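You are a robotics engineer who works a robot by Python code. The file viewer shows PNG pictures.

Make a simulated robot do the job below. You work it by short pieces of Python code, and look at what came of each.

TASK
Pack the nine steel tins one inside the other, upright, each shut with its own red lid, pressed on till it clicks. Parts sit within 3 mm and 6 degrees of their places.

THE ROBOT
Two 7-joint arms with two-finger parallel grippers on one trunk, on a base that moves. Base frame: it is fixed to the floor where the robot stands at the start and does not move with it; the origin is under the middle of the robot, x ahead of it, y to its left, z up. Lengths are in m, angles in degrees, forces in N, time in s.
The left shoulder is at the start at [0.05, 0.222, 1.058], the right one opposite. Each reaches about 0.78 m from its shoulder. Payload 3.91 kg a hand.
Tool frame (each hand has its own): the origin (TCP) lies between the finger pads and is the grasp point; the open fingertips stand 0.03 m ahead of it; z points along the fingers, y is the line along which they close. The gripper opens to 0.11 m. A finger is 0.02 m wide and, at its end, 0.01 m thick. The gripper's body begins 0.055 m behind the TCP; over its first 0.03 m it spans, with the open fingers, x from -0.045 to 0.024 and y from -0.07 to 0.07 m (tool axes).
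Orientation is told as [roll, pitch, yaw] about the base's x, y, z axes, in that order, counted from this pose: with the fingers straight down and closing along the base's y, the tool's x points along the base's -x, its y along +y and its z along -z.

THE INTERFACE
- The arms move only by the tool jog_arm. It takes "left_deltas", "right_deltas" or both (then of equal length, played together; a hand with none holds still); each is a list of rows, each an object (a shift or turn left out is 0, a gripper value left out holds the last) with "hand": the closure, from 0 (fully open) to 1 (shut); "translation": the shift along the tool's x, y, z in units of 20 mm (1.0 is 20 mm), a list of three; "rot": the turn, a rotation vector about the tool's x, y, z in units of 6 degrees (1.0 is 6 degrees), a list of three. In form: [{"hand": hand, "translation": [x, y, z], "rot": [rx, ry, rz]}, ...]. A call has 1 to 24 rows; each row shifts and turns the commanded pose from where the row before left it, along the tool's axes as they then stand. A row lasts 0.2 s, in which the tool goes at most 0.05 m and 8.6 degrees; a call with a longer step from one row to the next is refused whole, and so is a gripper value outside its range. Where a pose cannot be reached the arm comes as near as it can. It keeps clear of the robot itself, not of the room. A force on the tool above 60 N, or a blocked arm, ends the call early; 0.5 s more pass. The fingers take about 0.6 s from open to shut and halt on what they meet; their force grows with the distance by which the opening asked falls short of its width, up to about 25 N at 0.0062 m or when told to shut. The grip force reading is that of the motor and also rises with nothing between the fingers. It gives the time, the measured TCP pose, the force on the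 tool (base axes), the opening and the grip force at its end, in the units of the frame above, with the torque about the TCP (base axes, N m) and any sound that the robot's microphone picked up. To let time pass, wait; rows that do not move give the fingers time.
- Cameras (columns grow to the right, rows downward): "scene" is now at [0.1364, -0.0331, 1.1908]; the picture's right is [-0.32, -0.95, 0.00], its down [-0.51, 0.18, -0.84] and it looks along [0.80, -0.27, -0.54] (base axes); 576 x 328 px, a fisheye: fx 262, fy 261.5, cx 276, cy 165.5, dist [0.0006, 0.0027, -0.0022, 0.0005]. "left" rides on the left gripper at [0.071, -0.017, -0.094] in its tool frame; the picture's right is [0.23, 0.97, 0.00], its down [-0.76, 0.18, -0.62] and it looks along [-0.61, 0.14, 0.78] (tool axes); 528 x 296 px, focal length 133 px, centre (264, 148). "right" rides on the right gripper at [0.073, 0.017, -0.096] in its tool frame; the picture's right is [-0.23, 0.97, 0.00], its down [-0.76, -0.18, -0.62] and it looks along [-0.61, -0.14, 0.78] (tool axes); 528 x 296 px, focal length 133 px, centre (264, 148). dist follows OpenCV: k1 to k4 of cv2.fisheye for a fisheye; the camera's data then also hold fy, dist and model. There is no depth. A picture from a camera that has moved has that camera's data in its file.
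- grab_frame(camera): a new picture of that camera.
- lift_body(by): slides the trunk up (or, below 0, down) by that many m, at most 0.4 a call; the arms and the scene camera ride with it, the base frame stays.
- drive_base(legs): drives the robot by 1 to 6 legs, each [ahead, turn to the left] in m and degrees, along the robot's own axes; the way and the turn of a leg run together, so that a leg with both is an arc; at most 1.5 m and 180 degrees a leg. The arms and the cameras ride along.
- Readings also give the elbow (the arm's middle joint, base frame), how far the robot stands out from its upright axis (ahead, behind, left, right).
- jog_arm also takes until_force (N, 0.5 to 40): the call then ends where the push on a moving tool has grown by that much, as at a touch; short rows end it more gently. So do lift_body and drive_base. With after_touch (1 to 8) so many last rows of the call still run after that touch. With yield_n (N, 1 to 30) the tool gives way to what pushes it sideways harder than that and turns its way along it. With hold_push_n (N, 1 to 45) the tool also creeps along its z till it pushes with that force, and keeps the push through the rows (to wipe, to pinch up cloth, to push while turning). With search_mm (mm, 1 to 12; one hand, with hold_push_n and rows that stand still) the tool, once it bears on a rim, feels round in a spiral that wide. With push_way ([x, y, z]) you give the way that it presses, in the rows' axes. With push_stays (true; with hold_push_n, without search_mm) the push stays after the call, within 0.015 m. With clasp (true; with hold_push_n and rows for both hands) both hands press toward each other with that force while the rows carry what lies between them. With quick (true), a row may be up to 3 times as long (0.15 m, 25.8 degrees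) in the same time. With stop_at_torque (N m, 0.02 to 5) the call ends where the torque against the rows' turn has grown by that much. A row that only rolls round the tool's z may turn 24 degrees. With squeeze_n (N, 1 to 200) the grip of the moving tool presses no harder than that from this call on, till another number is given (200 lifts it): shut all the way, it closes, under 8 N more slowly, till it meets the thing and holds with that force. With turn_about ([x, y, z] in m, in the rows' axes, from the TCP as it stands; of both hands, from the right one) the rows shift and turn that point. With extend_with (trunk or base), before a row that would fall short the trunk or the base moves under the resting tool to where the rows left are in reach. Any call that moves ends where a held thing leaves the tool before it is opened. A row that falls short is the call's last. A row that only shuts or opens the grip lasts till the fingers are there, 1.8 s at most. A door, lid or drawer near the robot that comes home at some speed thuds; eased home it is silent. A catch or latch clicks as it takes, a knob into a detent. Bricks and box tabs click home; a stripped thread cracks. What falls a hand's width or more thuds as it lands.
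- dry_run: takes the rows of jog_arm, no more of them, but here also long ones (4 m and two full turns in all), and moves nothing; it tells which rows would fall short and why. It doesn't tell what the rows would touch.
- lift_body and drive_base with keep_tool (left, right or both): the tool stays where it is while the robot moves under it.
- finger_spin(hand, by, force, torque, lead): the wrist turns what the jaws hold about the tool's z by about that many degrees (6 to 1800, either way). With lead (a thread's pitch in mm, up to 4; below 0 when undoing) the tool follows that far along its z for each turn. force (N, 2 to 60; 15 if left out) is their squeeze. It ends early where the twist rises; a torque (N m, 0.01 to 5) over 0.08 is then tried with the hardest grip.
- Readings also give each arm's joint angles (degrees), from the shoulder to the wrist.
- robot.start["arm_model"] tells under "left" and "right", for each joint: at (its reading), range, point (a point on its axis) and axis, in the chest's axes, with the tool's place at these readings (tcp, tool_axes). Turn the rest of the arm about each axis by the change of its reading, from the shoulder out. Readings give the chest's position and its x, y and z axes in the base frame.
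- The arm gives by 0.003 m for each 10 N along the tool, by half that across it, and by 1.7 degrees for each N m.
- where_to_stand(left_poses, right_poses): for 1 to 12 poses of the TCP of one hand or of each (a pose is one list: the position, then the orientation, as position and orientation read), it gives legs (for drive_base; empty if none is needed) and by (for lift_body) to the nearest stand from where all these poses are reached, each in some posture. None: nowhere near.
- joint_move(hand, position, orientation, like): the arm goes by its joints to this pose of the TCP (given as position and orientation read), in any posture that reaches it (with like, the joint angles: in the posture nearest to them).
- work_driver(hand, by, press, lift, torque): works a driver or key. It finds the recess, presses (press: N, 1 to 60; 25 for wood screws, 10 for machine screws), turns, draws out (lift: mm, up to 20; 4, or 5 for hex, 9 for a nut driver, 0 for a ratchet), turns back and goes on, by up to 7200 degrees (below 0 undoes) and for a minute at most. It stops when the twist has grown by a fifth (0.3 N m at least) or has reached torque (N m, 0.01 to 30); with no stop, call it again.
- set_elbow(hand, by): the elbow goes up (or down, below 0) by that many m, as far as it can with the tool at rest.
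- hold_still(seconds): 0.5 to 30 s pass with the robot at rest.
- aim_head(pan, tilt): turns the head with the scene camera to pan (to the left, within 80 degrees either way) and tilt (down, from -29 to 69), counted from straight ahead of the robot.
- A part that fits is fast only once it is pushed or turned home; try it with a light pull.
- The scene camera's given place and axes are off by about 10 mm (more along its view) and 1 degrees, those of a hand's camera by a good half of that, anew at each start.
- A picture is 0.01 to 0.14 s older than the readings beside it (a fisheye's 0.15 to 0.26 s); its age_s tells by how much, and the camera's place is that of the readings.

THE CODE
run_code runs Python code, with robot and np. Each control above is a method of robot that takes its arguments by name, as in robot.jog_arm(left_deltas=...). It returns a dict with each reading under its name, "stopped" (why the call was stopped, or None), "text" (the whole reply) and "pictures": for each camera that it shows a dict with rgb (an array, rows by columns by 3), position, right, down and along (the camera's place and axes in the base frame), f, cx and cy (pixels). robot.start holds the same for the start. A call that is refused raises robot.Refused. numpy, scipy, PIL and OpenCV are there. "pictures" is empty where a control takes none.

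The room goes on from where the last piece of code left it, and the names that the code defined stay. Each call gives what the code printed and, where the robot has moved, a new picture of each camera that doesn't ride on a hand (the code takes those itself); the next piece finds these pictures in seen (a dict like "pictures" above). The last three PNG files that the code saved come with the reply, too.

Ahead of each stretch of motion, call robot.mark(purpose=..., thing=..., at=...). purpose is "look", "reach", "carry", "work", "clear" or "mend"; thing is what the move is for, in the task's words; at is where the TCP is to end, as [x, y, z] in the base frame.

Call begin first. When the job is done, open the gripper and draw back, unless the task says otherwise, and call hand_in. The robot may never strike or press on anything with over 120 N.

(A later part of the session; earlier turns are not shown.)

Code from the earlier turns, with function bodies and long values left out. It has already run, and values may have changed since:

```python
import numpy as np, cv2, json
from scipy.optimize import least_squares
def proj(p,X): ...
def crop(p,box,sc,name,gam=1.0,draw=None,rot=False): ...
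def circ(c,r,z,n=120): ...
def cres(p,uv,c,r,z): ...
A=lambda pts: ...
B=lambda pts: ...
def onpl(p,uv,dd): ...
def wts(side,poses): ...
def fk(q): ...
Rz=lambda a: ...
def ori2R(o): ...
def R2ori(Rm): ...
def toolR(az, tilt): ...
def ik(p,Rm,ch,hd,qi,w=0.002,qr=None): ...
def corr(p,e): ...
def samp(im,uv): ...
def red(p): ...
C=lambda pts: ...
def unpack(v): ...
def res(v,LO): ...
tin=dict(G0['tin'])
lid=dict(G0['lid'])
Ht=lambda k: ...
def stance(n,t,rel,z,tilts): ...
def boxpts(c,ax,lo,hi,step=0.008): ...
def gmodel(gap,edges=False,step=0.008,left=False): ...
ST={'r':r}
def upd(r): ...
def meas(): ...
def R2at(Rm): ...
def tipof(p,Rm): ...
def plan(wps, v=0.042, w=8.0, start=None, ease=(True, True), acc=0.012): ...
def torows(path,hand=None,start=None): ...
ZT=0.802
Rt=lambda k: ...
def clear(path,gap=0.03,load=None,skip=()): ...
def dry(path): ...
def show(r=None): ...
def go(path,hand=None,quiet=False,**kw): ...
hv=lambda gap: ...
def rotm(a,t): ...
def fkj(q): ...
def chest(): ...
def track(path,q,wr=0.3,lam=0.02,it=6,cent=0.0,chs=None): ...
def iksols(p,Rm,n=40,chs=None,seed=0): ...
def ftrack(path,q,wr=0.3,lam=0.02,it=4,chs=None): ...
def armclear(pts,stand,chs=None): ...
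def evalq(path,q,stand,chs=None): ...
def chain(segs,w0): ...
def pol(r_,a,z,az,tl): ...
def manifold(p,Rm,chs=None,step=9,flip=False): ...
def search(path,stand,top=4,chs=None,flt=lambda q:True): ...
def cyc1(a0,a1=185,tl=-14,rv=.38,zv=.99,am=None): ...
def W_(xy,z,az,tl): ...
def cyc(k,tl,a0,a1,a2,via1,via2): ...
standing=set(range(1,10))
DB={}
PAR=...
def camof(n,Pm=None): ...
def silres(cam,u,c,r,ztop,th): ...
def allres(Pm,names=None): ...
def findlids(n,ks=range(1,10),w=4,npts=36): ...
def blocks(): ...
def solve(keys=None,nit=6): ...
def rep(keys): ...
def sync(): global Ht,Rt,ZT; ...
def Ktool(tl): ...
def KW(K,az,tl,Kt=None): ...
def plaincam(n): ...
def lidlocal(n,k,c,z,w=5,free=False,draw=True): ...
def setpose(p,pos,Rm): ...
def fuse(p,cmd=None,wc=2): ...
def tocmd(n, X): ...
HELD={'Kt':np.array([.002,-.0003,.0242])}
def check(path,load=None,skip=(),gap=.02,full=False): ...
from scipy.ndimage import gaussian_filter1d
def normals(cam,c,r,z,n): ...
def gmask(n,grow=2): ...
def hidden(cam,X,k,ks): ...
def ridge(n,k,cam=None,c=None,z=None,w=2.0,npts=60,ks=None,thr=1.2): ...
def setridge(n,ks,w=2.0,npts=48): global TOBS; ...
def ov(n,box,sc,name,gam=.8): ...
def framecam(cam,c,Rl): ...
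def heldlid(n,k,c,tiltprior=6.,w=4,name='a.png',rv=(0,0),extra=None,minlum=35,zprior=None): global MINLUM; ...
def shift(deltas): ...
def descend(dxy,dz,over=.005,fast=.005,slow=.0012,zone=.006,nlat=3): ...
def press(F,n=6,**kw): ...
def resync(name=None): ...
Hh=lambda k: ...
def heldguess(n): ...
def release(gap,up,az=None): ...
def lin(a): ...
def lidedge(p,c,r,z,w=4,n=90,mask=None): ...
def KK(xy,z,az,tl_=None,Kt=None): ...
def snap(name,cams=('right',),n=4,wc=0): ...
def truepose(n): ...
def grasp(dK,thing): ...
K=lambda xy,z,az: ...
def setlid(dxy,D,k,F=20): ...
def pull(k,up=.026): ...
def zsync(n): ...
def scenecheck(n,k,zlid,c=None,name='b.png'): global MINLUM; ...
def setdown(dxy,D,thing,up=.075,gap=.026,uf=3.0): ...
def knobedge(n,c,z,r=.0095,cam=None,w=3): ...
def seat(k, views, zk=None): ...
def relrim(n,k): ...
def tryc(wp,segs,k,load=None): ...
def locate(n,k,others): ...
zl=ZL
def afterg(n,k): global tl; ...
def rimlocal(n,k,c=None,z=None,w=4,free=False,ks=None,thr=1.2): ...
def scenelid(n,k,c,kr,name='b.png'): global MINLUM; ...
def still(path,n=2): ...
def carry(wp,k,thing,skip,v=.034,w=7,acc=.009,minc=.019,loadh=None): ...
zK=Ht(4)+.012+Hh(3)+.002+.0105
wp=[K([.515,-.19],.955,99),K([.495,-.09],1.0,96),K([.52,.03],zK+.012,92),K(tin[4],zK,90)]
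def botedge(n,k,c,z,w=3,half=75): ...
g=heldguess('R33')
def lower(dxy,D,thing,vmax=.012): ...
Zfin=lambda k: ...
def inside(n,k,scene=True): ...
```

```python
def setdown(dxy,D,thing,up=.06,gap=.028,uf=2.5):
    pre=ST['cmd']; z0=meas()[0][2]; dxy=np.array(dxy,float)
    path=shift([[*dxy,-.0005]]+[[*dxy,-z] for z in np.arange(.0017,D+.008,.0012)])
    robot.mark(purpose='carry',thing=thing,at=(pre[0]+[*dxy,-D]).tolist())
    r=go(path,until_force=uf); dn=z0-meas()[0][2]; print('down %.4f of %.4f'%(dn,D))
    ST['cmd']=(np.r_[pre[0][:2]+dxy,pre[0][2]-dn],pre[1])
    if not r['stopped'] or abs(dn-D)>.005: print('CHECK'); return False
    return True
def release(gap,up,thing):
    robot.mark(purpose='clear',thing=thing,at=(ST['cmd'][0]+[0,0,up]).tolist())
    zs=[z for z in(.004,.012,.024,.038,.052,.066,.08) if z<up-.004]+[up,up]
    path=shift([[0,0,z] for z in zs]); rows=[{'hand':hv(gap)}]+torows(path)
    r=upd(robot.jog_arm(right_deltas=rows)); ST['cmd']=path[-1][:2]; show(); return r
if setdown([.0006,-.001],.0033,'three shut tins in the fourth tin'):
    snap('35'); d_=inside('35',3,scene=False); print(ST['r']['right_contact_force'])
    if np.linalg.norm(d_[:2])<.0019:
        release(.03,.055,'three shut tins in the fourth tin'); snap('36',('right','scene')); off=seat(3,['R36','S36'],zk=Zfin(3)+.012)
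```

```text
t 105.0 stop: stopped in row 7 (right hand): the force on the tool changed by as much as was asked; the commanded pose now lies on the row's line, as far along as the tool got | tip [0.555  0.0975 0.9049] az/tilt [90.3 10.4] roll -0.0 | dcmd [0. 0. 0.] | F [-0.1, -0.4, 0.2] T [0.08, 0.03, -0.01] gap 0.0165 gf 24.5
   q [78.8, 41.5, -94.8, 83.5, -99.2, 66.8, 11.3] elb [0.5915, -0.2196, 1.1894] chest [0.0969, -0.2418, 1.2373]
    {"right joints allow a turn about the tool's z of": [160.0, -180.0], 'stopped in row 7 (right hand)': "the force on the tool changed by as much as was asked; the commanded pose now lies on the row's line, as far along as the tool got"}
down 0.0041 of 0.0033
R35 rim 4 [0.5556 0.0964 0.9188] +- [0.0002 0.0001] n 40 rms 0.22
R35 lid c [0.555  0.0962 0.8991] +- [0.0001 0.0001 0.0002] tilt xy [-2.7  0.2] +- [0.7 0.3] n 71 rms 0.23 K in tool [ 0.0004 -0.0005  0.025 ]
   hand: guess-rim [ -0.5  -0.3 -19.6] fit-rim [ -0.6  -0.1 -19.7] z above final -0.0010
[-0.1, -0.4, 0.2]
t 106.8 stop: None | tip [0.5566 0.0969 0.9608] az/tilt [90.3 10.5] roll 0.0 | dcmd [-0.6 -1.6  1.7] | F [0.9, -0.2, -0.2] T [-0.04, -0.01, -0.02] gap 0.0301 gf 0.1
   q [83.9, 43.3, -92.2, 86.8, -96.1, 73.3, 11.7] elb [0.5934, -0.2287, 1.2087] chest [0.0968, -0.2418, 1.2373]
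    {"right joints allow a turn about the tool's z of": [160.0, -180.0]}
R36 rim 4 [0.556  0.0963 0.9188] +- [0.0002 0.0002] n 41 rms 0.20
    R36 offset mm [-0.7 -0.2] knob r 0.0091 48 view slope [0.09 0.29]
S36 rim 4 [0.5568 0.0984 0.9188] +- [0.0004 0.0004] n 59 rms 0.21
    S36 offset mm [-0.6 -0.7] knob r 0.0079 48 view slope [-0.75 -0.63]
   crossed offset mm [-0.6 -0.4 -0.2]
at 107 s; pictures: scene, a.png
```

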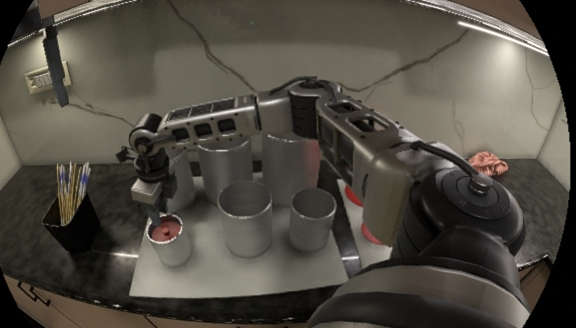

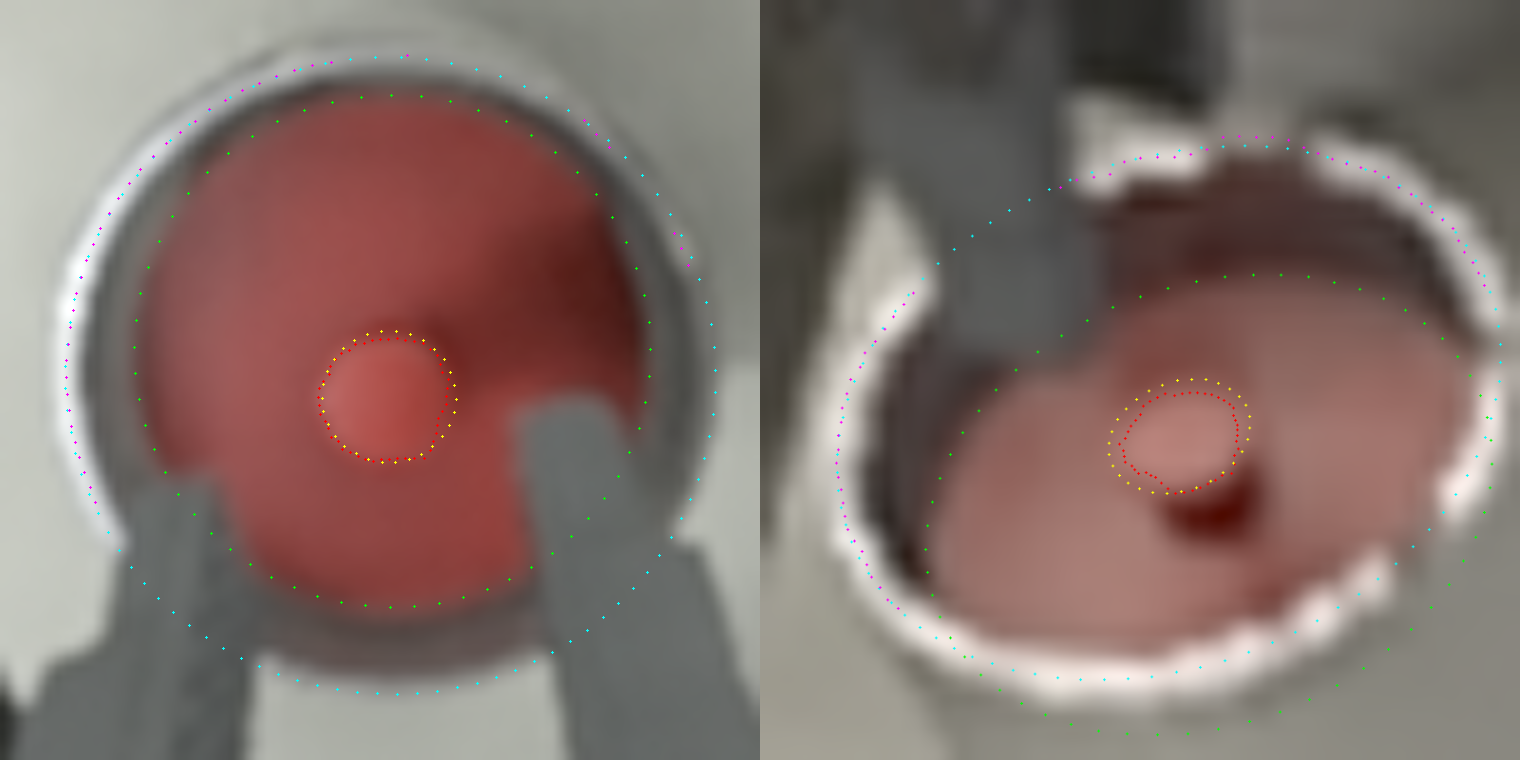

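```python
tin[4]=np.array([.5561,.0970]); PAR['t4']=tin[4].copy()
tl,a0=30,-40
wp=[(.60,.0,1.015,62,16),(.68,-.28,1.01,12,24),(.72,-.58,.93,-27,29),KK(lid[4]+[-.002,.01],.875,a0+1),KK(lid[4],zl+.0105+.035,a0)]
path=plan(wp,v=.0495,w=8.5,acc=.02); e=check(path,gap=.034)
p2=chain([[KK(lid[4],zl+.0105,a0)],[KK(lid[4]+[-.002,.01],.88,a0),(.72,-.58,.94,-27,tl),(.68,-.28,1.02,12,tl),(.61,-.02,1.02,50,tl),KK(tin[4],.97,60),KK(tin[4],Ht(4)+.012,60)],[KK(tin[4],1.05,60),(.61,-.06,1.11,55,tl),KK(tin[5],1.09,45),KK(tin[5],Ht(4)+.015,45)],[KK(tin[5],1.0,45)]],wp[-1]); e2=evalq(p2,e['q1'],standing); print('   then',e2['err'],e2['marg'],e2['mj'],e2['ac'],e2['q1'],e2['dq'],clear(p2,.024,skip=(4,5)))
print(np.array([t[0] for t in e['tr']]).round().astype(int)[::3])
```

```text
n 23 err 0.0001 marg 6.8 (18, 2) arm 0.157 ('cab', 5) qend [106, 133, -125, 53, -100, 37, 29] dq 12.0 | {} | every row is in reach
   then 0.0001 7.9 (6, 2) (np.float64(0.12), 'tin6', 26) [87, 122, -100, 132, -112, 53, 29] 12.0 {'table': (0.007, 'fin2', 1)}
[[  85   45  -92   89  -97   74   15]
 [  89   64  -91  107 -101   76   38]
 [  88   86  -91  123 -108   76   56]
 [  87  111  -93  130 -114   73   63]
 [  86  130  -98  127 -119   67   65]
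 [  87  138 -108  113 -123   56   66]
 [  91  140 -115   90 -118   45   56]
 [ 102  135 -123   58 -102   38   33]]
at 107 s; pictures: scene
```

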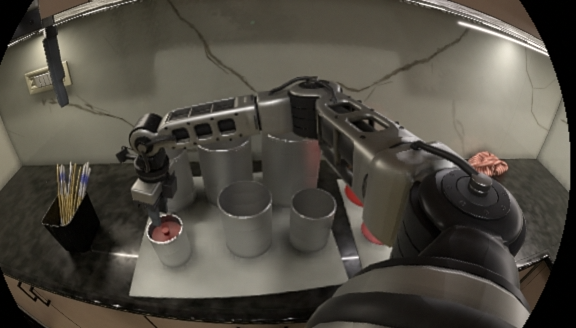

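```python
robot.mark(purpose='reach',thing='knob of the fourth red lid',at=path[-1][0].tolist())
go(still(path,1),hand=hv(.034)); snap('37')
dK=locate('R37',4,(6,8,9)); print(Ktool(tl))
```

```text
t 112.0 stop: None | tip [ 0.7283 -0.7741  0.8583] az/tilt [-39.7  29.7] roll -0.4 | dcmd [ 0.4  2.2 -3.8] | F [0.3, 0.1, -0.4] T [0.03, 0.01, -0.04] gap 0.0346 gf 0.1
   q [104.5, 132.1, -128.4, 51.9, -95.4, 34.8, 28.5] elb [0.41, -0.5928, 1.1786] chest [0.0969, -0.2418, 1.2385]
    {"right joints allow a turn about the tool's z of": [170.0, -200.0]}
lid 4 (array([ 0.7259, -0.7722,  0.8197]), 65, 0.25) map [ 0.7244 -0.7737] free (array([ 0.7259, -0.7722,  0.8194]), 65, 0.24)
   other 6 (array([ 0.5796, -0.763 ,  0.8251]), 18, 0.16) [ 0.5756 -0.7643]
   other 8 (array([ 0.8602, -0.6941,  0.8191]), 90, 0.07) [ 0.8591 -0.695 ]
   other 9 (array([ 0.6717, -0.6178,  0.8244]), 10, 0.23) [ 0.6712 -0.6148]
dK [ 0.0008 -0.0012 -0.0308]
[-0.0024  0.      0.0252]
at 112 s; pictures: scene, a.png
```

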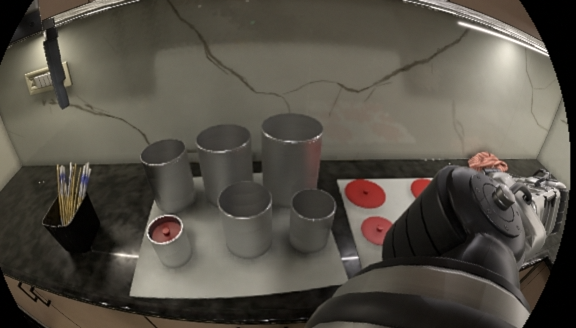

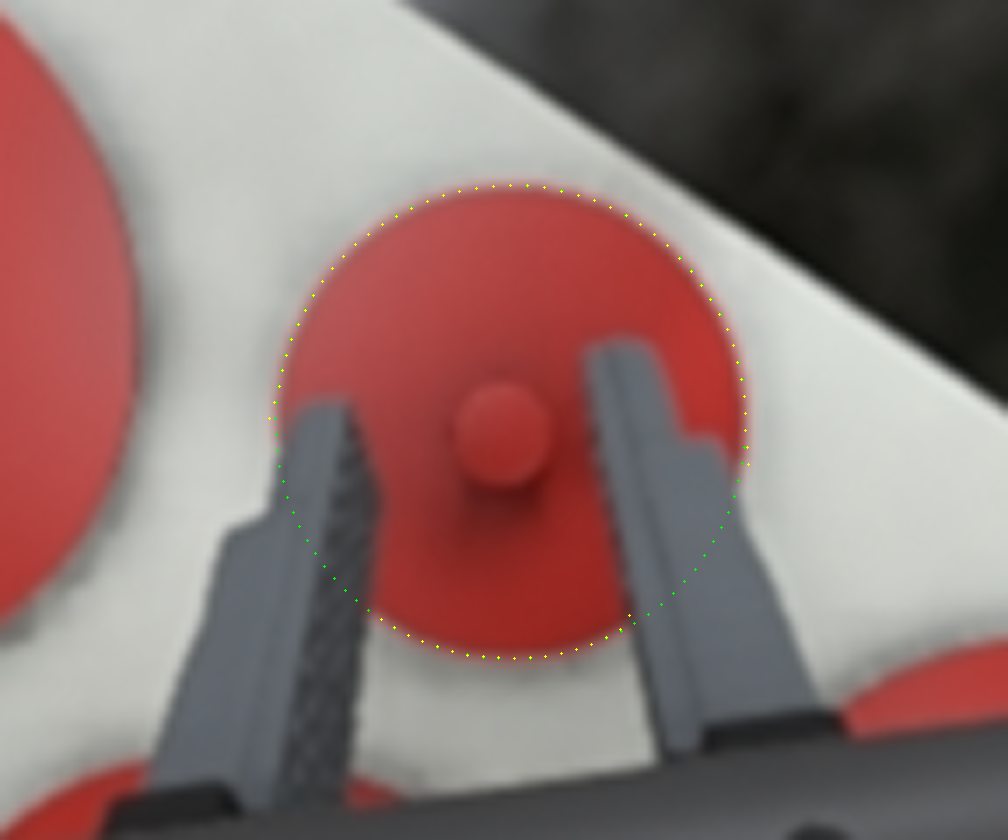

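```python
r=grasp(dK,'knob of the fourth red lid'); snap('38'); afterg('R38',4); tl=29.8
if .014<r['right_finger_gap']<.02:
    wp=[K(lid[4]+[-.002,.012],.885,-40),(.72,-.58,.95,-27,tl),(.68,-.28,1.02,12,tl),(.60,-.04,1.015,48,tl),K(tin[4]+[0,-.035],Ht(4)+.012+.03,60)]
    if carry(wp,4,'fourth red lid to the fourth tin',('tin4','table'),v=.0495,w=8.5,acc=.02,loadh=.012):
        snap('39',('right','scene')); ct,ex=rimlocal('R39',4,ks=()); v=heldlid('R39',4,heldguess('R39'),minlum=5,extra=ex); g=heldguess('R39'); print('lid-rim',g-ct,DB['R39']['raw'][0]-ST['cmd'][0])
        scenelid('S39',4,g,4)
```

```text
t 114.1 stop: None | tip [ 0.7293 -0.775   0.8292] az/tilt [-39.7  29.7] roll -0.4 | dcmd [ 0.5  2.5 -2.1] | F [-0.1, 0.6, 0.6] T [-0.02, -0.01, -0.01] gap 0.0167 gf 25.2
   q [113.0, 130.8, -133.6, 44.2, -94.5, 33.2, 23.5] elb [0.4245, -0.581, 1.1535] chest [0.097, -0.2419, 1.2385]
    {"right joints allow a turn about the tool's z of": [150.0, -190.0]}
R38 lid c [ 0.7257 -0.7711  0.8201] +- [0.0002 0.0002 0.0003] tilt xy [-1.1  1.6] +- [1.  0.9] n 83 rms 0.06 K in tool [-0.0038 -0.0012  0.0258]
Kt [-0.0041 -0.0005  0.026 ] [-0.0039 -0.0009  0.0257] true tilt (np.float64(-39.687216169536185), np.float64(29.664404791211528))
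n 22 err 0.0001 marg 8.7 (13, 4) arm 0.142 ('tin6', 21) qend [69, 56, -81, 112, -130, 69, 59] dq 14.0 | {'tin4': (0.028, 'load', 21), 'tin6': (0.025, 'load', 19), 'table': (0.03, 'fin2', 0)} | every row is in reach
t 119.0 stop: None | tip [0.5597 0.0666 0.9629] az/tilt [60.  30.1] roll -0.2 | dcmd [ 0.2 -0.1  3.2] | F [0.2, 0.5, -0.1] T [-0.03, -0.01, -0.02] gap 0.0165 gf 25.0
   q [72.8, 56.7, -84.1, 113.3, -127.6, 69.1, 60.0] elb [0.6033, -0.2986, 1.1763] chest [0.0991, -0.2416, 1.2284]
    {'left_mean force': [-0.11, -0.26, -0.13], 'right_mean force': [0.36, 0.52, -0.62], "right joints allow a turn about the tool's z of": [120.0, -250.0]}
R39 rim 4 [0.5549 0.0978 0.9188] +- [0.0006 0.0018] n 9 rms 0.05
R39 lid c [0.5552 0.0633 0.9541] +- [0.0002 0.0002 0.0004] tilt xy [-2.8 -5. ] +- [0.8 1.2] n 65 rms 0.22 K in tool [-0.0025 -0.0028  0.0249]
lid-rim [ 0.0009 -0.0357  0.0337] [-0.0004 -0.0001  0.0017]
scene lid [0.5557 0.0605 0.0475] 40
S39 rim 4 [0.5575 0.0986 0.9188] +- [0.0009 0.0006] n 26 rms 0.19
   scene lid-rim mm [ -1.7 -38. ] along view -23.8 left -29.7 view dir [0.81 0.59]
at 119 s; pictures: scene, a.png, b.png
```

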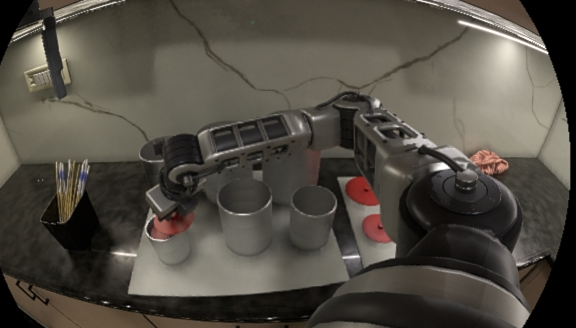

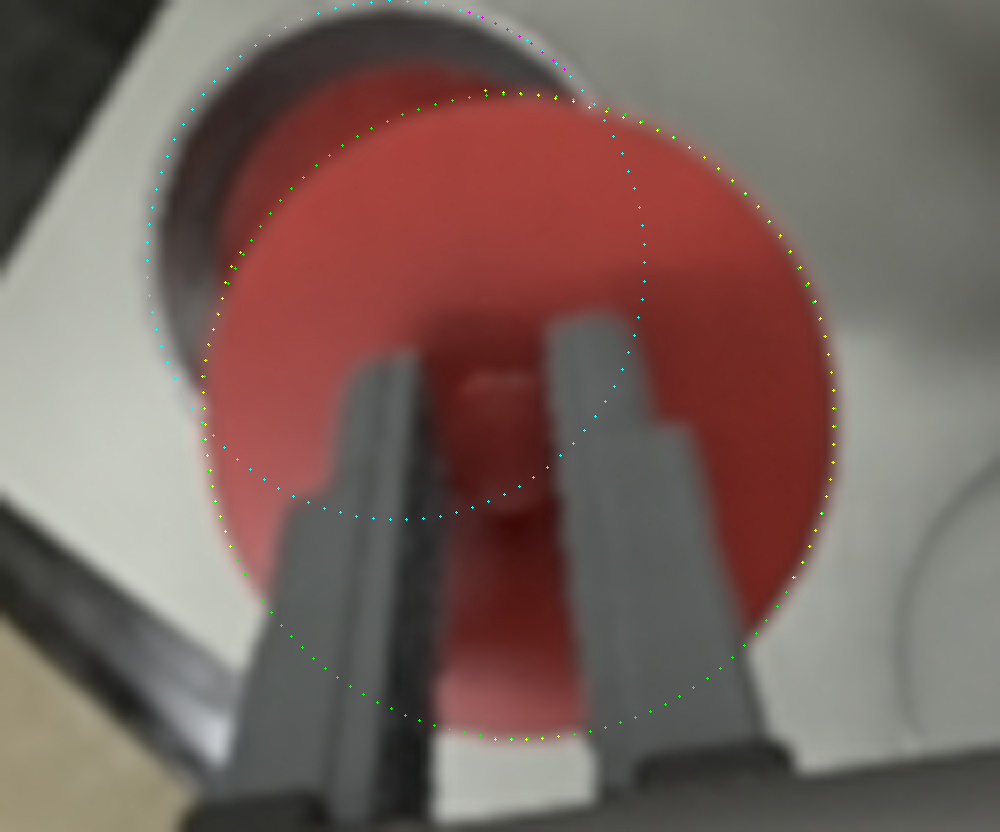

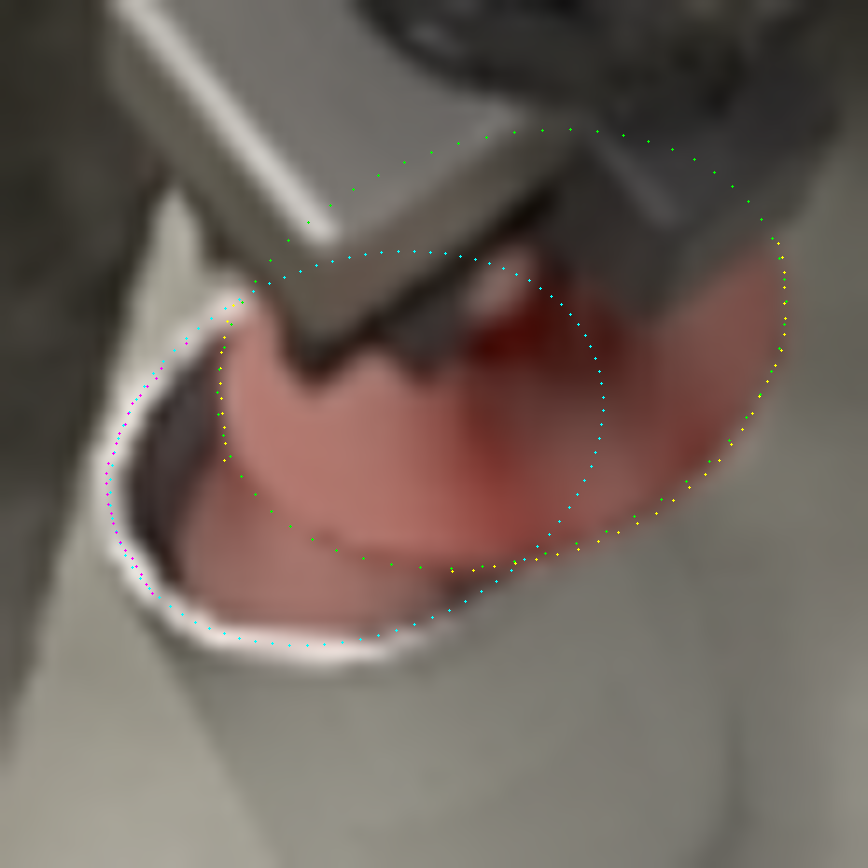

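```python
def inneredge(n,k,c=None,w=4,rin=None,freer=False,half=None,z=None):
    cam=plaincam(n); lum=np.log(DB[n]['rgb'].mean(2)+25)*60; c=np.array(tin[k] if c is None else c[:2]); r=rin or Rt(k)-RIN; z=z or Ht(k)-.0005
    m=gmask(n,3)
    if 'lidmask' in DB[n]: m=m|DB[n]['lidmask']
    for w_ in(w,2,1.5):
        X,U,N,ok=normals(cam,c,r,z,120); s=np.arange(-w_-1,w_+1.01,.25); pr=samp(lum,U[:,None]+N[:,None]*s[None,:,None]); u=[]
        for i in np.where(ok)[0]:
            if m[int(U[i,1]),int(U[i,0])]: continue
            g=gaussian_filter1d(pr[i],2,order=1); j=4+np.argmax(g[4:-4])
            if g[j]>.9 and 4<j<len(s)-5: u.append(U[i]+N[i]*(s[j]+.25*.5*(g[j-1]-g[j+1])/(g[j-1]-2*g[j]+g[j+1])))
        if len(u)<6: print(n,'inner edge NOT SEEN'); return np.r_[c,z],[]
        u=np.array(u); s_=least_squares(lambda v:cres(cam,u,v[:2],v[2] if freer else r,z),np.r_[c,r] if freer else c,loss='soft_l1',f_scale=.3,x_scale=.01); c=s_.x[:2]
        if freer: r=s_.x[2]
    sdv=np.sqrt(np.diag(np.linalg.pinv(s_.jac.T@s_.jac)))*max(np.std(s_.fun),.3)*2
    print(n,'inner',k,c,'wall %.4f'%(Rt(k)-r),'+-',sdv.round(4),len(u),'rms %.2f'%np.std(s_.fun)); return np.r_[c,z],[(proj(cam,circ(c,r,z,90)),(0,255,255)),(u,(255,0,255))]
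def masklid(n,k,c,grow=3):
    m=np.zeros(DB[n]['rgb'].shape[:2],np.uint8); U=proj(plaincam(n),circ(c,Rt(k),c[2],90)); cv2.fillConvexPoly(m,cv2.convexHull(U.round().astype(np.int32)),1)
    DB[n]['lidmask']=cv2.dilate(m,np.ones((2*grow+1,2*grow+1),np.uint8))>0
RIN=.0035
for n,k in(('R36',4),('R35',4),('R34',4),('R27',3),('R24',3),('R17',2)): inneredge(n,k,freer=True); rimlocal(n,k,ks=())
masklid('R39',4,g); ct,ex=inneredge('R39',4,w=3); inneredge('R39',4,freer=True)
v=heldlid('R39',4,g,minlum=5,tiltprior=.2,zprior=.0005,extra=ex); print(g,g-ct)
p_,R_=DB['R38']['tcp']; heldlid('R38',4,heldguess('R38'),tiltprior=.2,name=None)
```

```text
R36 inner 4 [0.5561 0.0967] wall 0.0040 +- [0.0002 0.0002 0.0002] 84 rms 0.37
R36 rim 4 [0.556  0.0963 0.9188] +- [0.0002 0.0002] n 40 rms 0.19
R35 inner 4 [0.5554 0.0968] wall 0.0040 +- [0.0001 0.0002 0.0001] 77 rms 0.31
R35 rim 4 [0.5556 0.0964 0.9188] +- [0.0002 0.0001] n 40 rms 0.22
R34 inner 4 [0.5556 0.0973] wall 0.0039 +- [0.0002 0.0003 0.0003] 75 rms 0.45
R34 rim 4 [0.5557 0.0971 0.9188] +- [0.0002 0.0002] n 38 rms 0.28
R27 inner 3 [ 0.5446 -0.2385] wall 0.0046 +- [0.0001 0.0001 0.0001] 114 rms 0.28
R27 rim 3 [ 0.5448 -0.239   0.8934] +- [0.0002 0.0002] n 103 rms 0.38
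R24 inner 3 [ 0.5438 -0.2359] wall 0.0049 +- [0.0002 0.0002 0.0002] 115 rms 0.41
R24 rim 3 [ 0.5441 -0.2365  0.8934] +- [0.0003 0.0002] n 99 rms 0.43
R17 inner 2 [0.6523 0.1357] wall 0.0044 +- [0.0001 0.0001 0.0001] 120 rms 0.20
R17 rim 2 [0.6526 0.1358 0.8681] +- [0.0001 0.0002] n 88 rms 0.15
R39 inner 4 [0.5551 0.0973] wall 0.0035 +- [0.0002 0.0002] 51 rms 0.17
R39 inner 4 [0.5552 0.098 ] wall 0.0041 +- [0.0002 0.0005 0.0004] 51 rms 0.11
R39 lid c [0.5562 0.0627 0.9525] +- [0.0001 0.0001 0.0002] tilt xy [-0.1 -0. ] +- [0.2 0.2] n 66 rms 0.30 K in tool [-0.0034 -0.0006  0.0263]
[0.5557 0.0621 0.9525] [ 0.0006 -0.0352  0.0337]
R38 lid c [ 0.7254 -0.7714  0.8197] +- [0.0001 0.0001 0.0002] tilt xy [-0.   0.1] +- [0.2 0.2] n 84 rms 0.08 K in tool [-0.0041 -0.0005  0.026 ]
at 119 s; pictures: a.png
```

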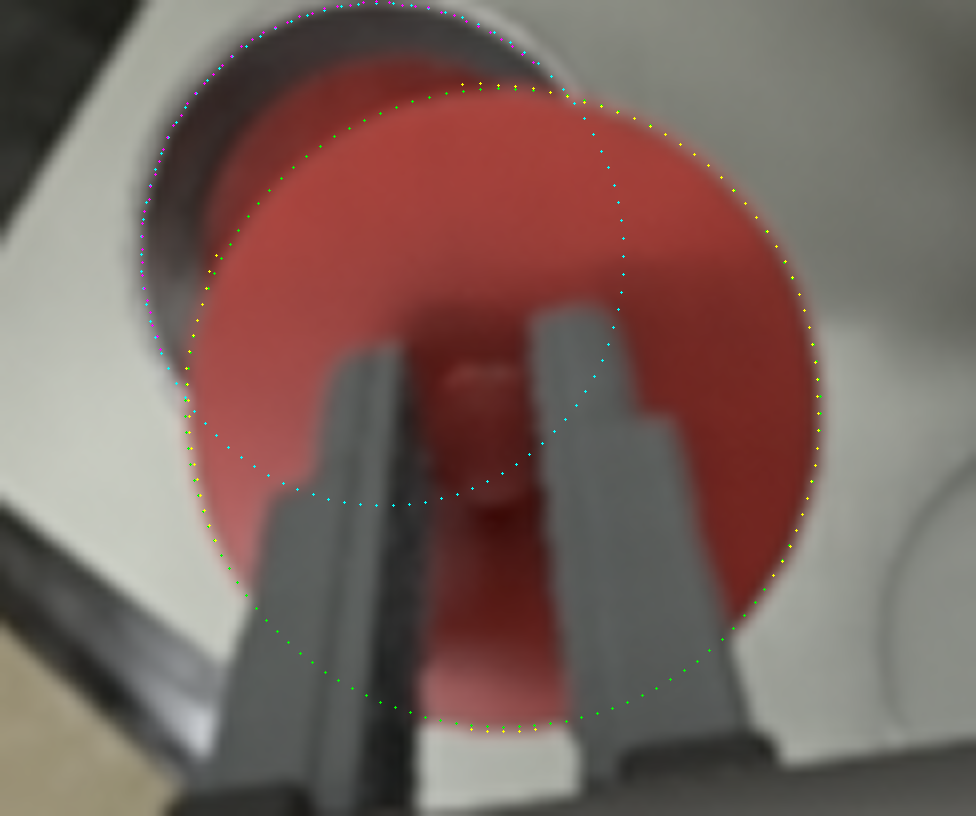

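```python
RIN=.0041
def setlid(dxy,D,k,F=20):
    dxy=np.array(dxy,float); L_=np.linalg.norm(dxy); n=max(2,int(np.ceil(L_/.005))); top=max(0,min(D-.012,L_*.5))
    dl=[np.r_[dxy*np.sin(np.pi/2*(i+1)/n),-top*(1-np.cos(np.pi/2*(i+1)/n))] for i in range(n)]; z=top
    while z<D-.0005-1e-9:
        z=min(z+min(.005,max(.0015,(D-.0005-z)*.55)),D-.0005); dl.append(np.r_[dxy,-z])
    path=shift(dl)
    robot.mark(purpose='carry',thing='red lid %d onto tin %d'%(k,k),at=path[-1][0].tolist())
    z0=meas()[0][2]; r=go(path,until_force=6); keep=path[-1]
    print('down %.4f of %.4f'%(z0-meas()[0][2],D))
    if z0-meas()[0][2]<D-.006: print('EARLY TOUCH'); return r
    ST['cmd']=keep[:2]
    robot.mark(purpose='work',thing='press red lid %d home'%k,at=(keep[0]-[0,0,.001]).tolist())
    r=press(F); ST['cmd']=(np.r_[keep[0][:2],meas()[0][2]-.0003*r['right_contact_force'][2]],keep[1]); print('total down %.4f'%(z0-meas()[0][2])); return r
r=setlid([-.0008,.0353],.0312,4)
if r.get('heard')=='snap':
    r=pull(4); snap('40',('right','scene')); print(DB['R40']['raw'][0]-ST['cmd'][0]); v=heldlid('R40',4,heldguess('R40'),minlum=5,tiltprior=.3); crop(DB['S40'],(130,185,215,275),10,'b.png',.8)
```

```text
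t 122.2 stop: None | tip [0.5585 0.1028 0.9314] az/tilt [60.  30.1] roll -0.2 | dcmd [-0.2  0.8  2.4] | F [0.2, 0.0, 2.5] T [-0.04, -0.01, -0.03] gap 0.0165 gf 25.9
   q [70.3, 49.2, -84.9, 104.3, -130.6, 66.5, 59.9] elb [0.5966, -0.2668, 1.1597] chest [0.0991, -0.2415, 1.2284]
    {"right joints allow a turn about the tool's z of": [150.0, -260.0]}
down 0.0315 of 0.0312
t 123.7 stop: None | tip [0.5575 0.103  0.9299] az/tilt [60.  31.2] roll -0.2 | dcmd [0. 0. 0.] | F [0.9, -1.4, 19.8] T [0.07, -0.19, -0.05] gap 0.0164 gf 24.9
   q [69.6, 49.1, -84.8, 104.4, -132.4, 65.9, 60.6] elb [0.5977, -0.2651, 1.1556] chest [0.0951, -0.2439, 1.227]
    {'left_mean force': [-0.04, 0.03, -0.22], 'right_mean force': [1.47, -1.1, 15.46], "right joints allow a turn about the tool's z of": [150.0, -260.0], 'heard': 'snap'}
moved [-1.2 -0.2 -1.8]

total down 0.0333
t 125.2 stop: None | tip [0.5576 0.1009 0.9443] az/tilt [60.1 29.8] roll -0.3 | dcmd [-0.9 -1.  -5.4] | F [0.0, -0.2, -2.7] T [-0.02, 0.0, 0.01] gap 0.0162 gf 25.2
   q [71.3, 49.5, -83.5, 105.2, -128.9, 68.5, 59.1] elb [0.5983, -0.265, 1.161] chest [0.0982, -0.242, 1.2279]
    {'left_mean force': [-0.03, -0.12, 0.09], 'right_mean force': [-0.36, 0.01, -3.42], "right joints allow a turn about the tool's z of": [150.0, -260.0]}
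[-0.0009 -0.0012 -0.0062]
R40 lid c [0.5545 0.0961 0.934 ] +- [0.0001 0.0001 0.0002] tilt xy [-0.1  0.3] +- [0.3 0.5] n 83 rms 0.18 K in tool [-0.0042 -0.0004  0.0264]
at 125 s; pictures: scene, a.png, b.png
```

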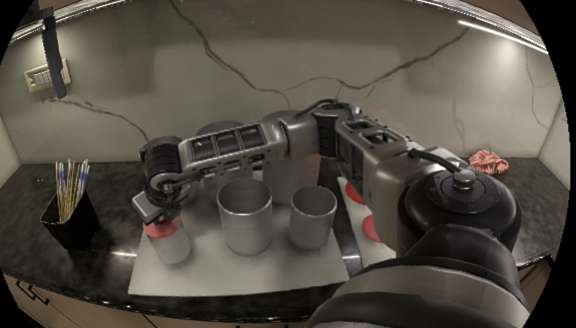

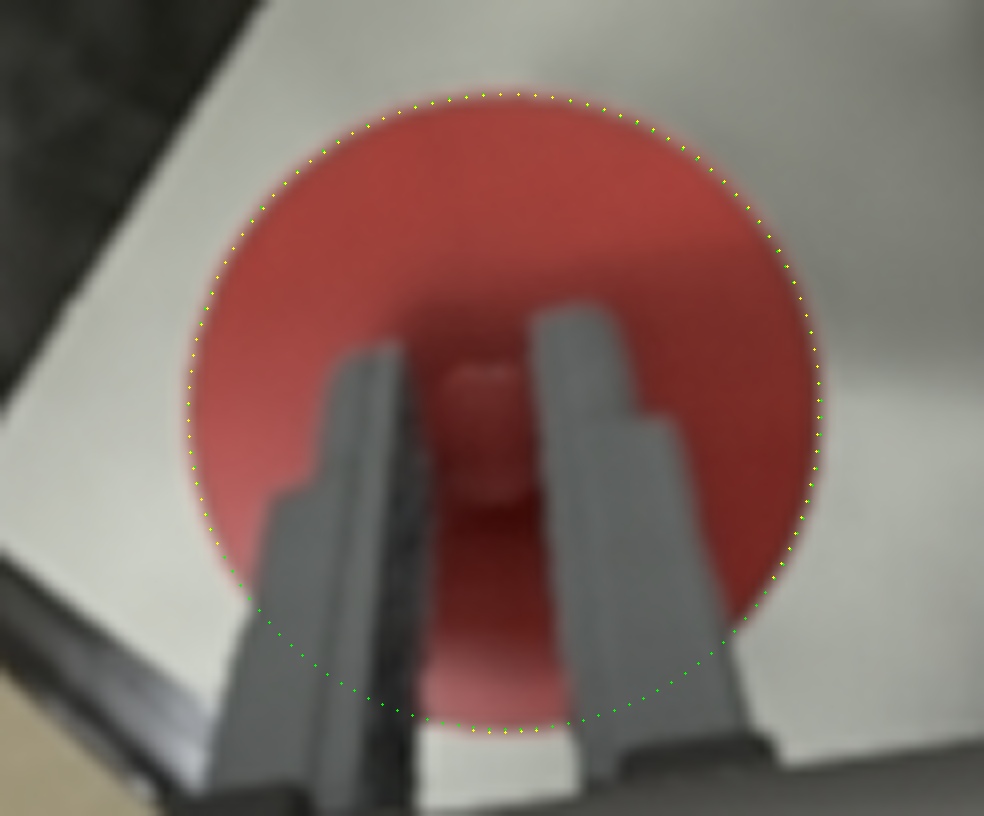

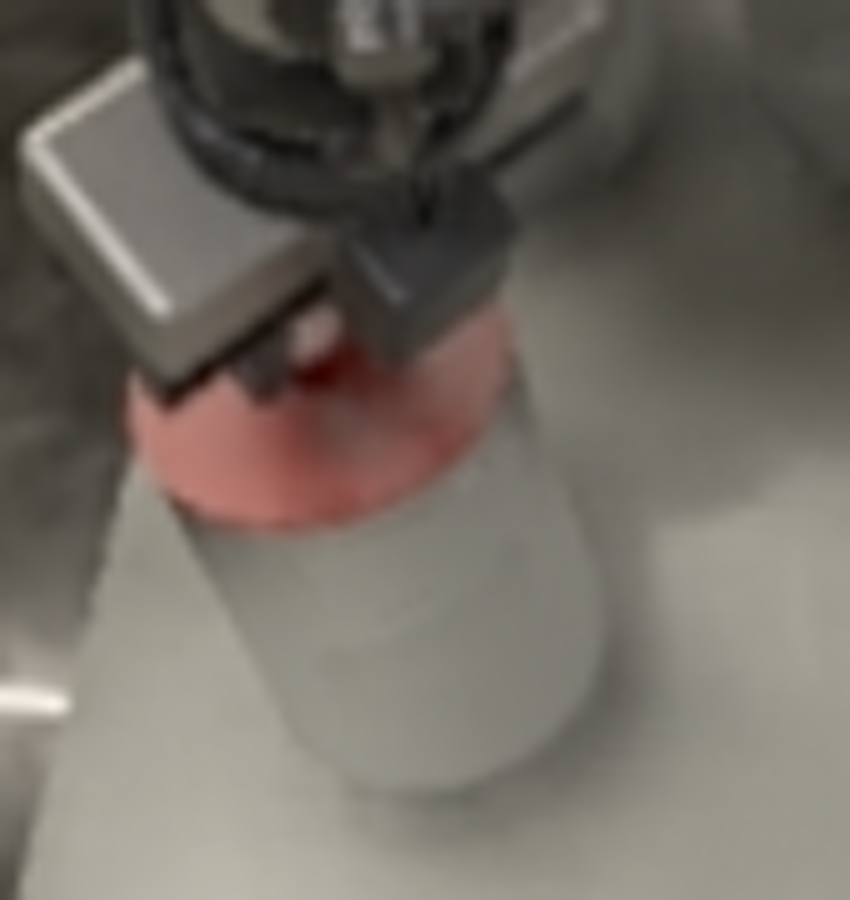

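```python
zsync('R40'); standing.discard(4); HELD['Kt']=np.array([-.0041,-.0005,.0261]); tl=29.9
rimlocal('S37' if 'S37' in DB else 'S36',5,ks=()); rimlocal('S40',5,ks=()); print(tin[5])
tin[5]=np.array([.6551,-.2474])
zK=Ht(5)+.013+Hh(4)+.002+.0105
wp=[K([.558,.088],1.03,60),K([.585,.02],1.115,58),K([.63,-.13],1.118,52),K(tin[5]+[-.003,.018],zK+.03,47),K(tin[5],zK,46)]
if carry(wp,4,'four shut tins into the fifth tin',('tin5','table'),v=.03,acc=.008):
    snap('41',('right','scene')); g=heldguess('R41'); print(g,DB['R41']['raw'][0]-ST['cmd'][0])
    for j in(6,9,8): rimlocal('R41',j,ks=()); print(tin[j])
    cam=plaincam('R41'); crop(DB['R41'],(0,0,528,296),3,'a.png',.8,[(proj(cam,circ(tin[k],Rt(k)-.002,Ht(k)-.0005,90)),(0,255,0)) for k in (5,6,8,9)])
    scenelid('S41',4,g,5); botedge('S41',4,g,g[2]-Hh(4)-.001)
```

```text
S36 rim 5 [ 0.6552 -0.2471  0.9441] +- [0.0003 0.0003] n 94 rms 0.18
S40 rim 5 [ 0.6554 -0.2472  0.9441] +- [0.0003 0.0003] n 99 rms 0.21
[ 0.6554 -0.2475]
n 20 err 0.0001 marg 11.5 (19, 4) arm 0.133 ('tin6', 0) qend [87, 123, -80, 133, -95, 67, 23] dq 6.0 | {'tin5': (0.016, 'load', 19), 'tin6': (0.028, 'load', 15)} | every row is in reach
t 129.7 stop: None | tip [ 0.6581 -0.2446  1.0723] az/tilt [46.4 29.9] roll -0.4 | dcmd [-1.  -1.1 -0.2] | F [-0.1, -1.3, -3.9] T [0.0, 0.02, -0.01] gap 0.0162 gf 25.3
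   q [87.4, 123.3, -80.3, 132.3, -94.6, 66.6, 22.6] elb [0.4542, -0.5771, 1.2368] chest [0.0982, -0.2423, 1.2281]
    {'left_mean force': [-0.48, 0.28, 0.26], 'right_mean force': [0.22, 0.1, -3.35], "right joints allow a turn about the tool's z of": [150.0, -190.0]}
[ 0.6539 -0.2477  1.0625] [-0.001  -0.0004 -0.0008]
R41 rim 6 [ 0.6308 -0.0876  0.9695] +- [0.0002 0.0003] n 48 rms 0.22
[ 0.6315 -0.0889]
R41 rim 9 [ 0.8462 -0.186   1.0455] +- [0.0002 0.0002] n 35 rms 0.22
[ 0.8469 -0.187 ]
R41 rim 8 NOT SEEN
[0.8169 0.0025]
scene lid [ 0.655  -0.2493  0.047 ] 70
S41 rim 5 [ 0.6545 -0.2474  0.9441] +- [0.0004 0.0003] n 55 rms 0.20
   scene lid-rim mm [ 0.5 -1.9] along view 0.7 left -1.8 view dir [ 0.99 -0.12]
S41 bottom [ 0.6525 -0.2489] 50 rms 0.23 view [ 0.99 -0.12]
at 130 s; pictures: scene, a.png, b.png
```

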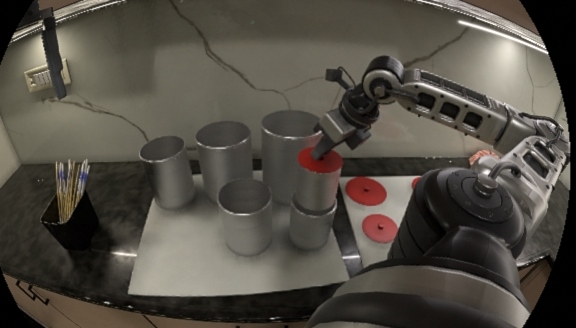

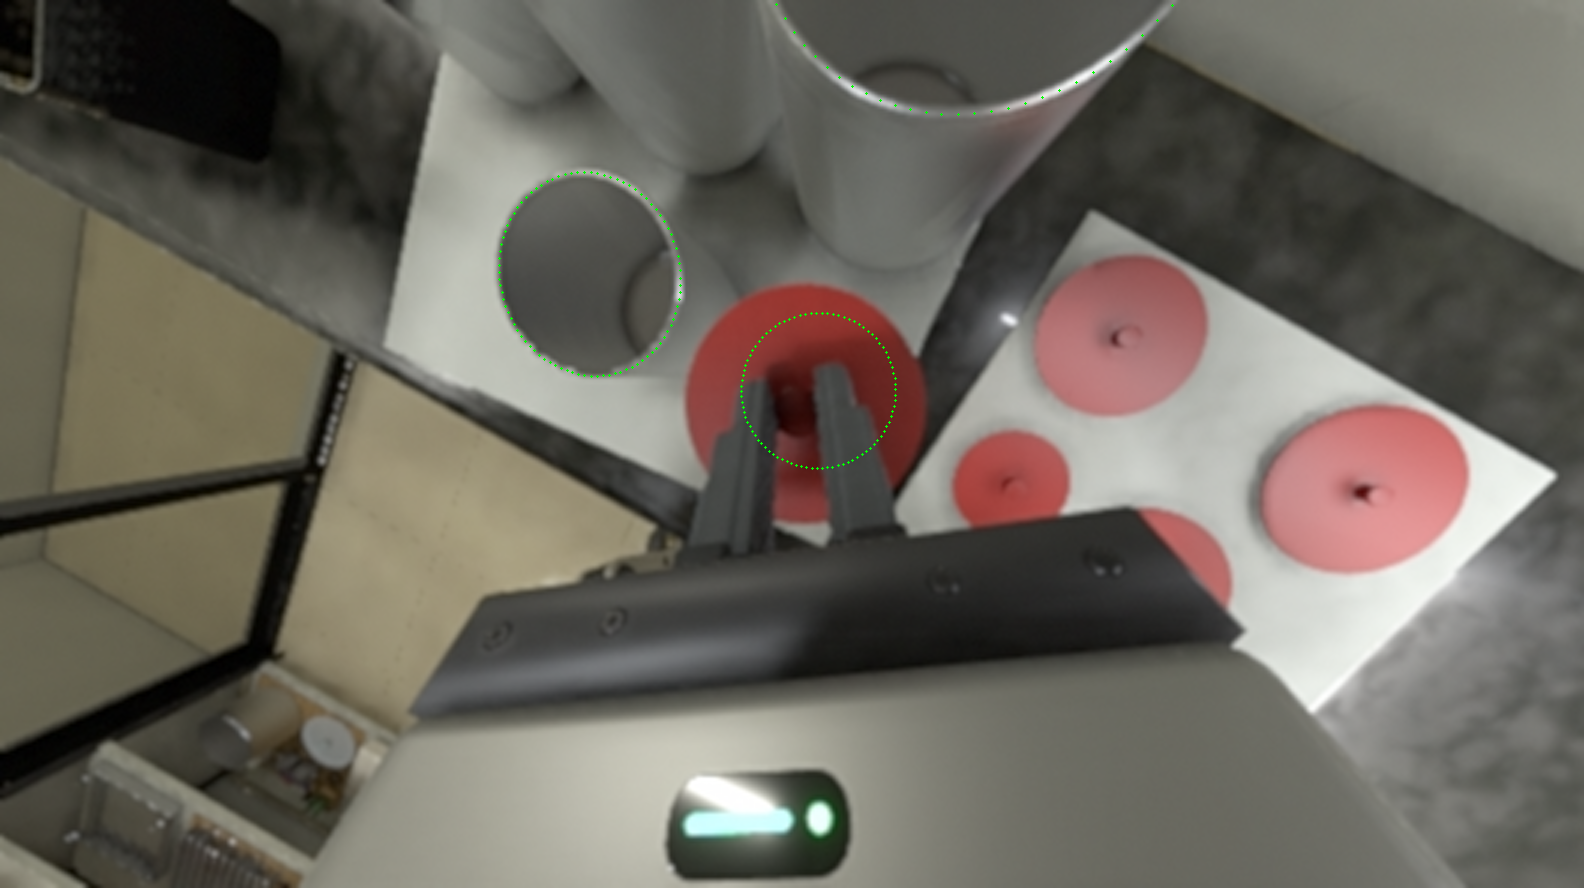

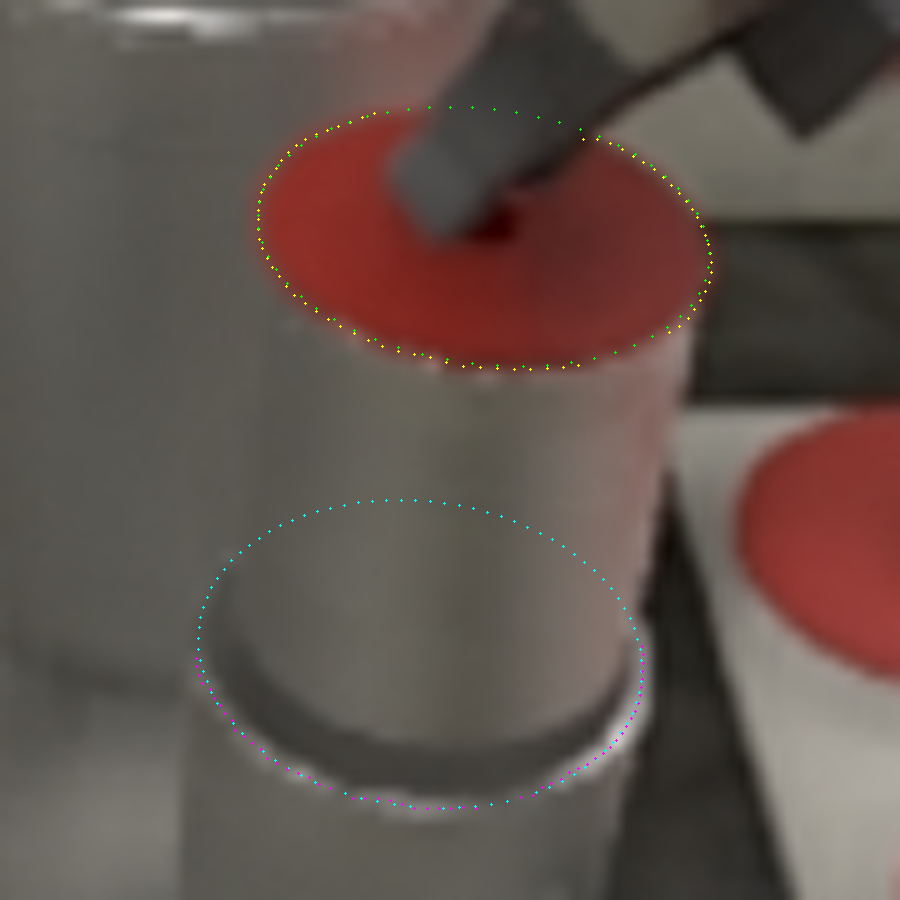

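```python
def inside(n,k):
    g=heldguess('R'+n); c1_,ex1=rimlocal('R'+n,k+1,ks=()); ct,ex=inneredge('R'+n,k+1,w=2.5)
    try: v=heldlid('R'+n,k,g,minlum=5,tiltprior=.2,zprior=.0003,extra=ex,w=2.5)
    except Exception as e_: v=g; print('lid fit failed')
    print('   guess-inner',((g-ct)*1000).round(1),'fit-inner',((v[:3]-ct)*1000).round(1),'guess-ridge',((g-c1_)*1000).round(1),'z above final %.4f'%(g[2]-Zfin(k)))
    return (g+v[:3])/2-ct
r=lower([.0005,.0016],g[2]-Zfin(4)-.004,'four shut tins into the fifth tin'); snap('42',('right','scene')); d_=inside('42',4)
```

```text
t 133.4 stop: None | tip [ 0.6586 -0.2415  0.9397] az/tilt [46.4 29.9] roll -0.4 | dcmd [-1.   0.4  0.2] | F [0.5, -0.4, -3.0] T [-0.02, 0.02, -0.03] gap 0.0162 gf 25.3
   q [84.5, 118.1, -109.3, 128.7, -120.4, 43.1, 33.6] elb [0.4769, -0.5702, 1.233] chest [0.0983, -0.2429, 1.2304]
    {'left_mean force': [0.0, 0.21, -0.16], 'right_mean force': [-0.41, 0.1, -2.87], "right joints allow a turn about the tool's z of": [170.0, -270.0]}
R42 rim 5 [ 0.6544 -0.2472  0.9441] +- [0.0003 0.0002] n 31 rms 0.27
R42 inner 5 [ 0.655  -0.2467] wall 0.0041 +- [0.0001 0.0001] 79 rms 0.26
R42 lid c [ 0.6543 -0.2457  0.9299] +- [0.0001 0.0001 0.0002] tilt xy [-0.1 -0. ] +- [0.2 0.2] n 80 rms 0.13 K in tool [-0.004  -0.0004  0.0261]
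   guess-inner [ -0.8   1.  -14.2] fit-inner [ -0.7   0.9 -14.2] guess-ridge [ -0.2   1.6 -14.2] z above final 0.0044
at 133 s; pictures: scene, a.png
```

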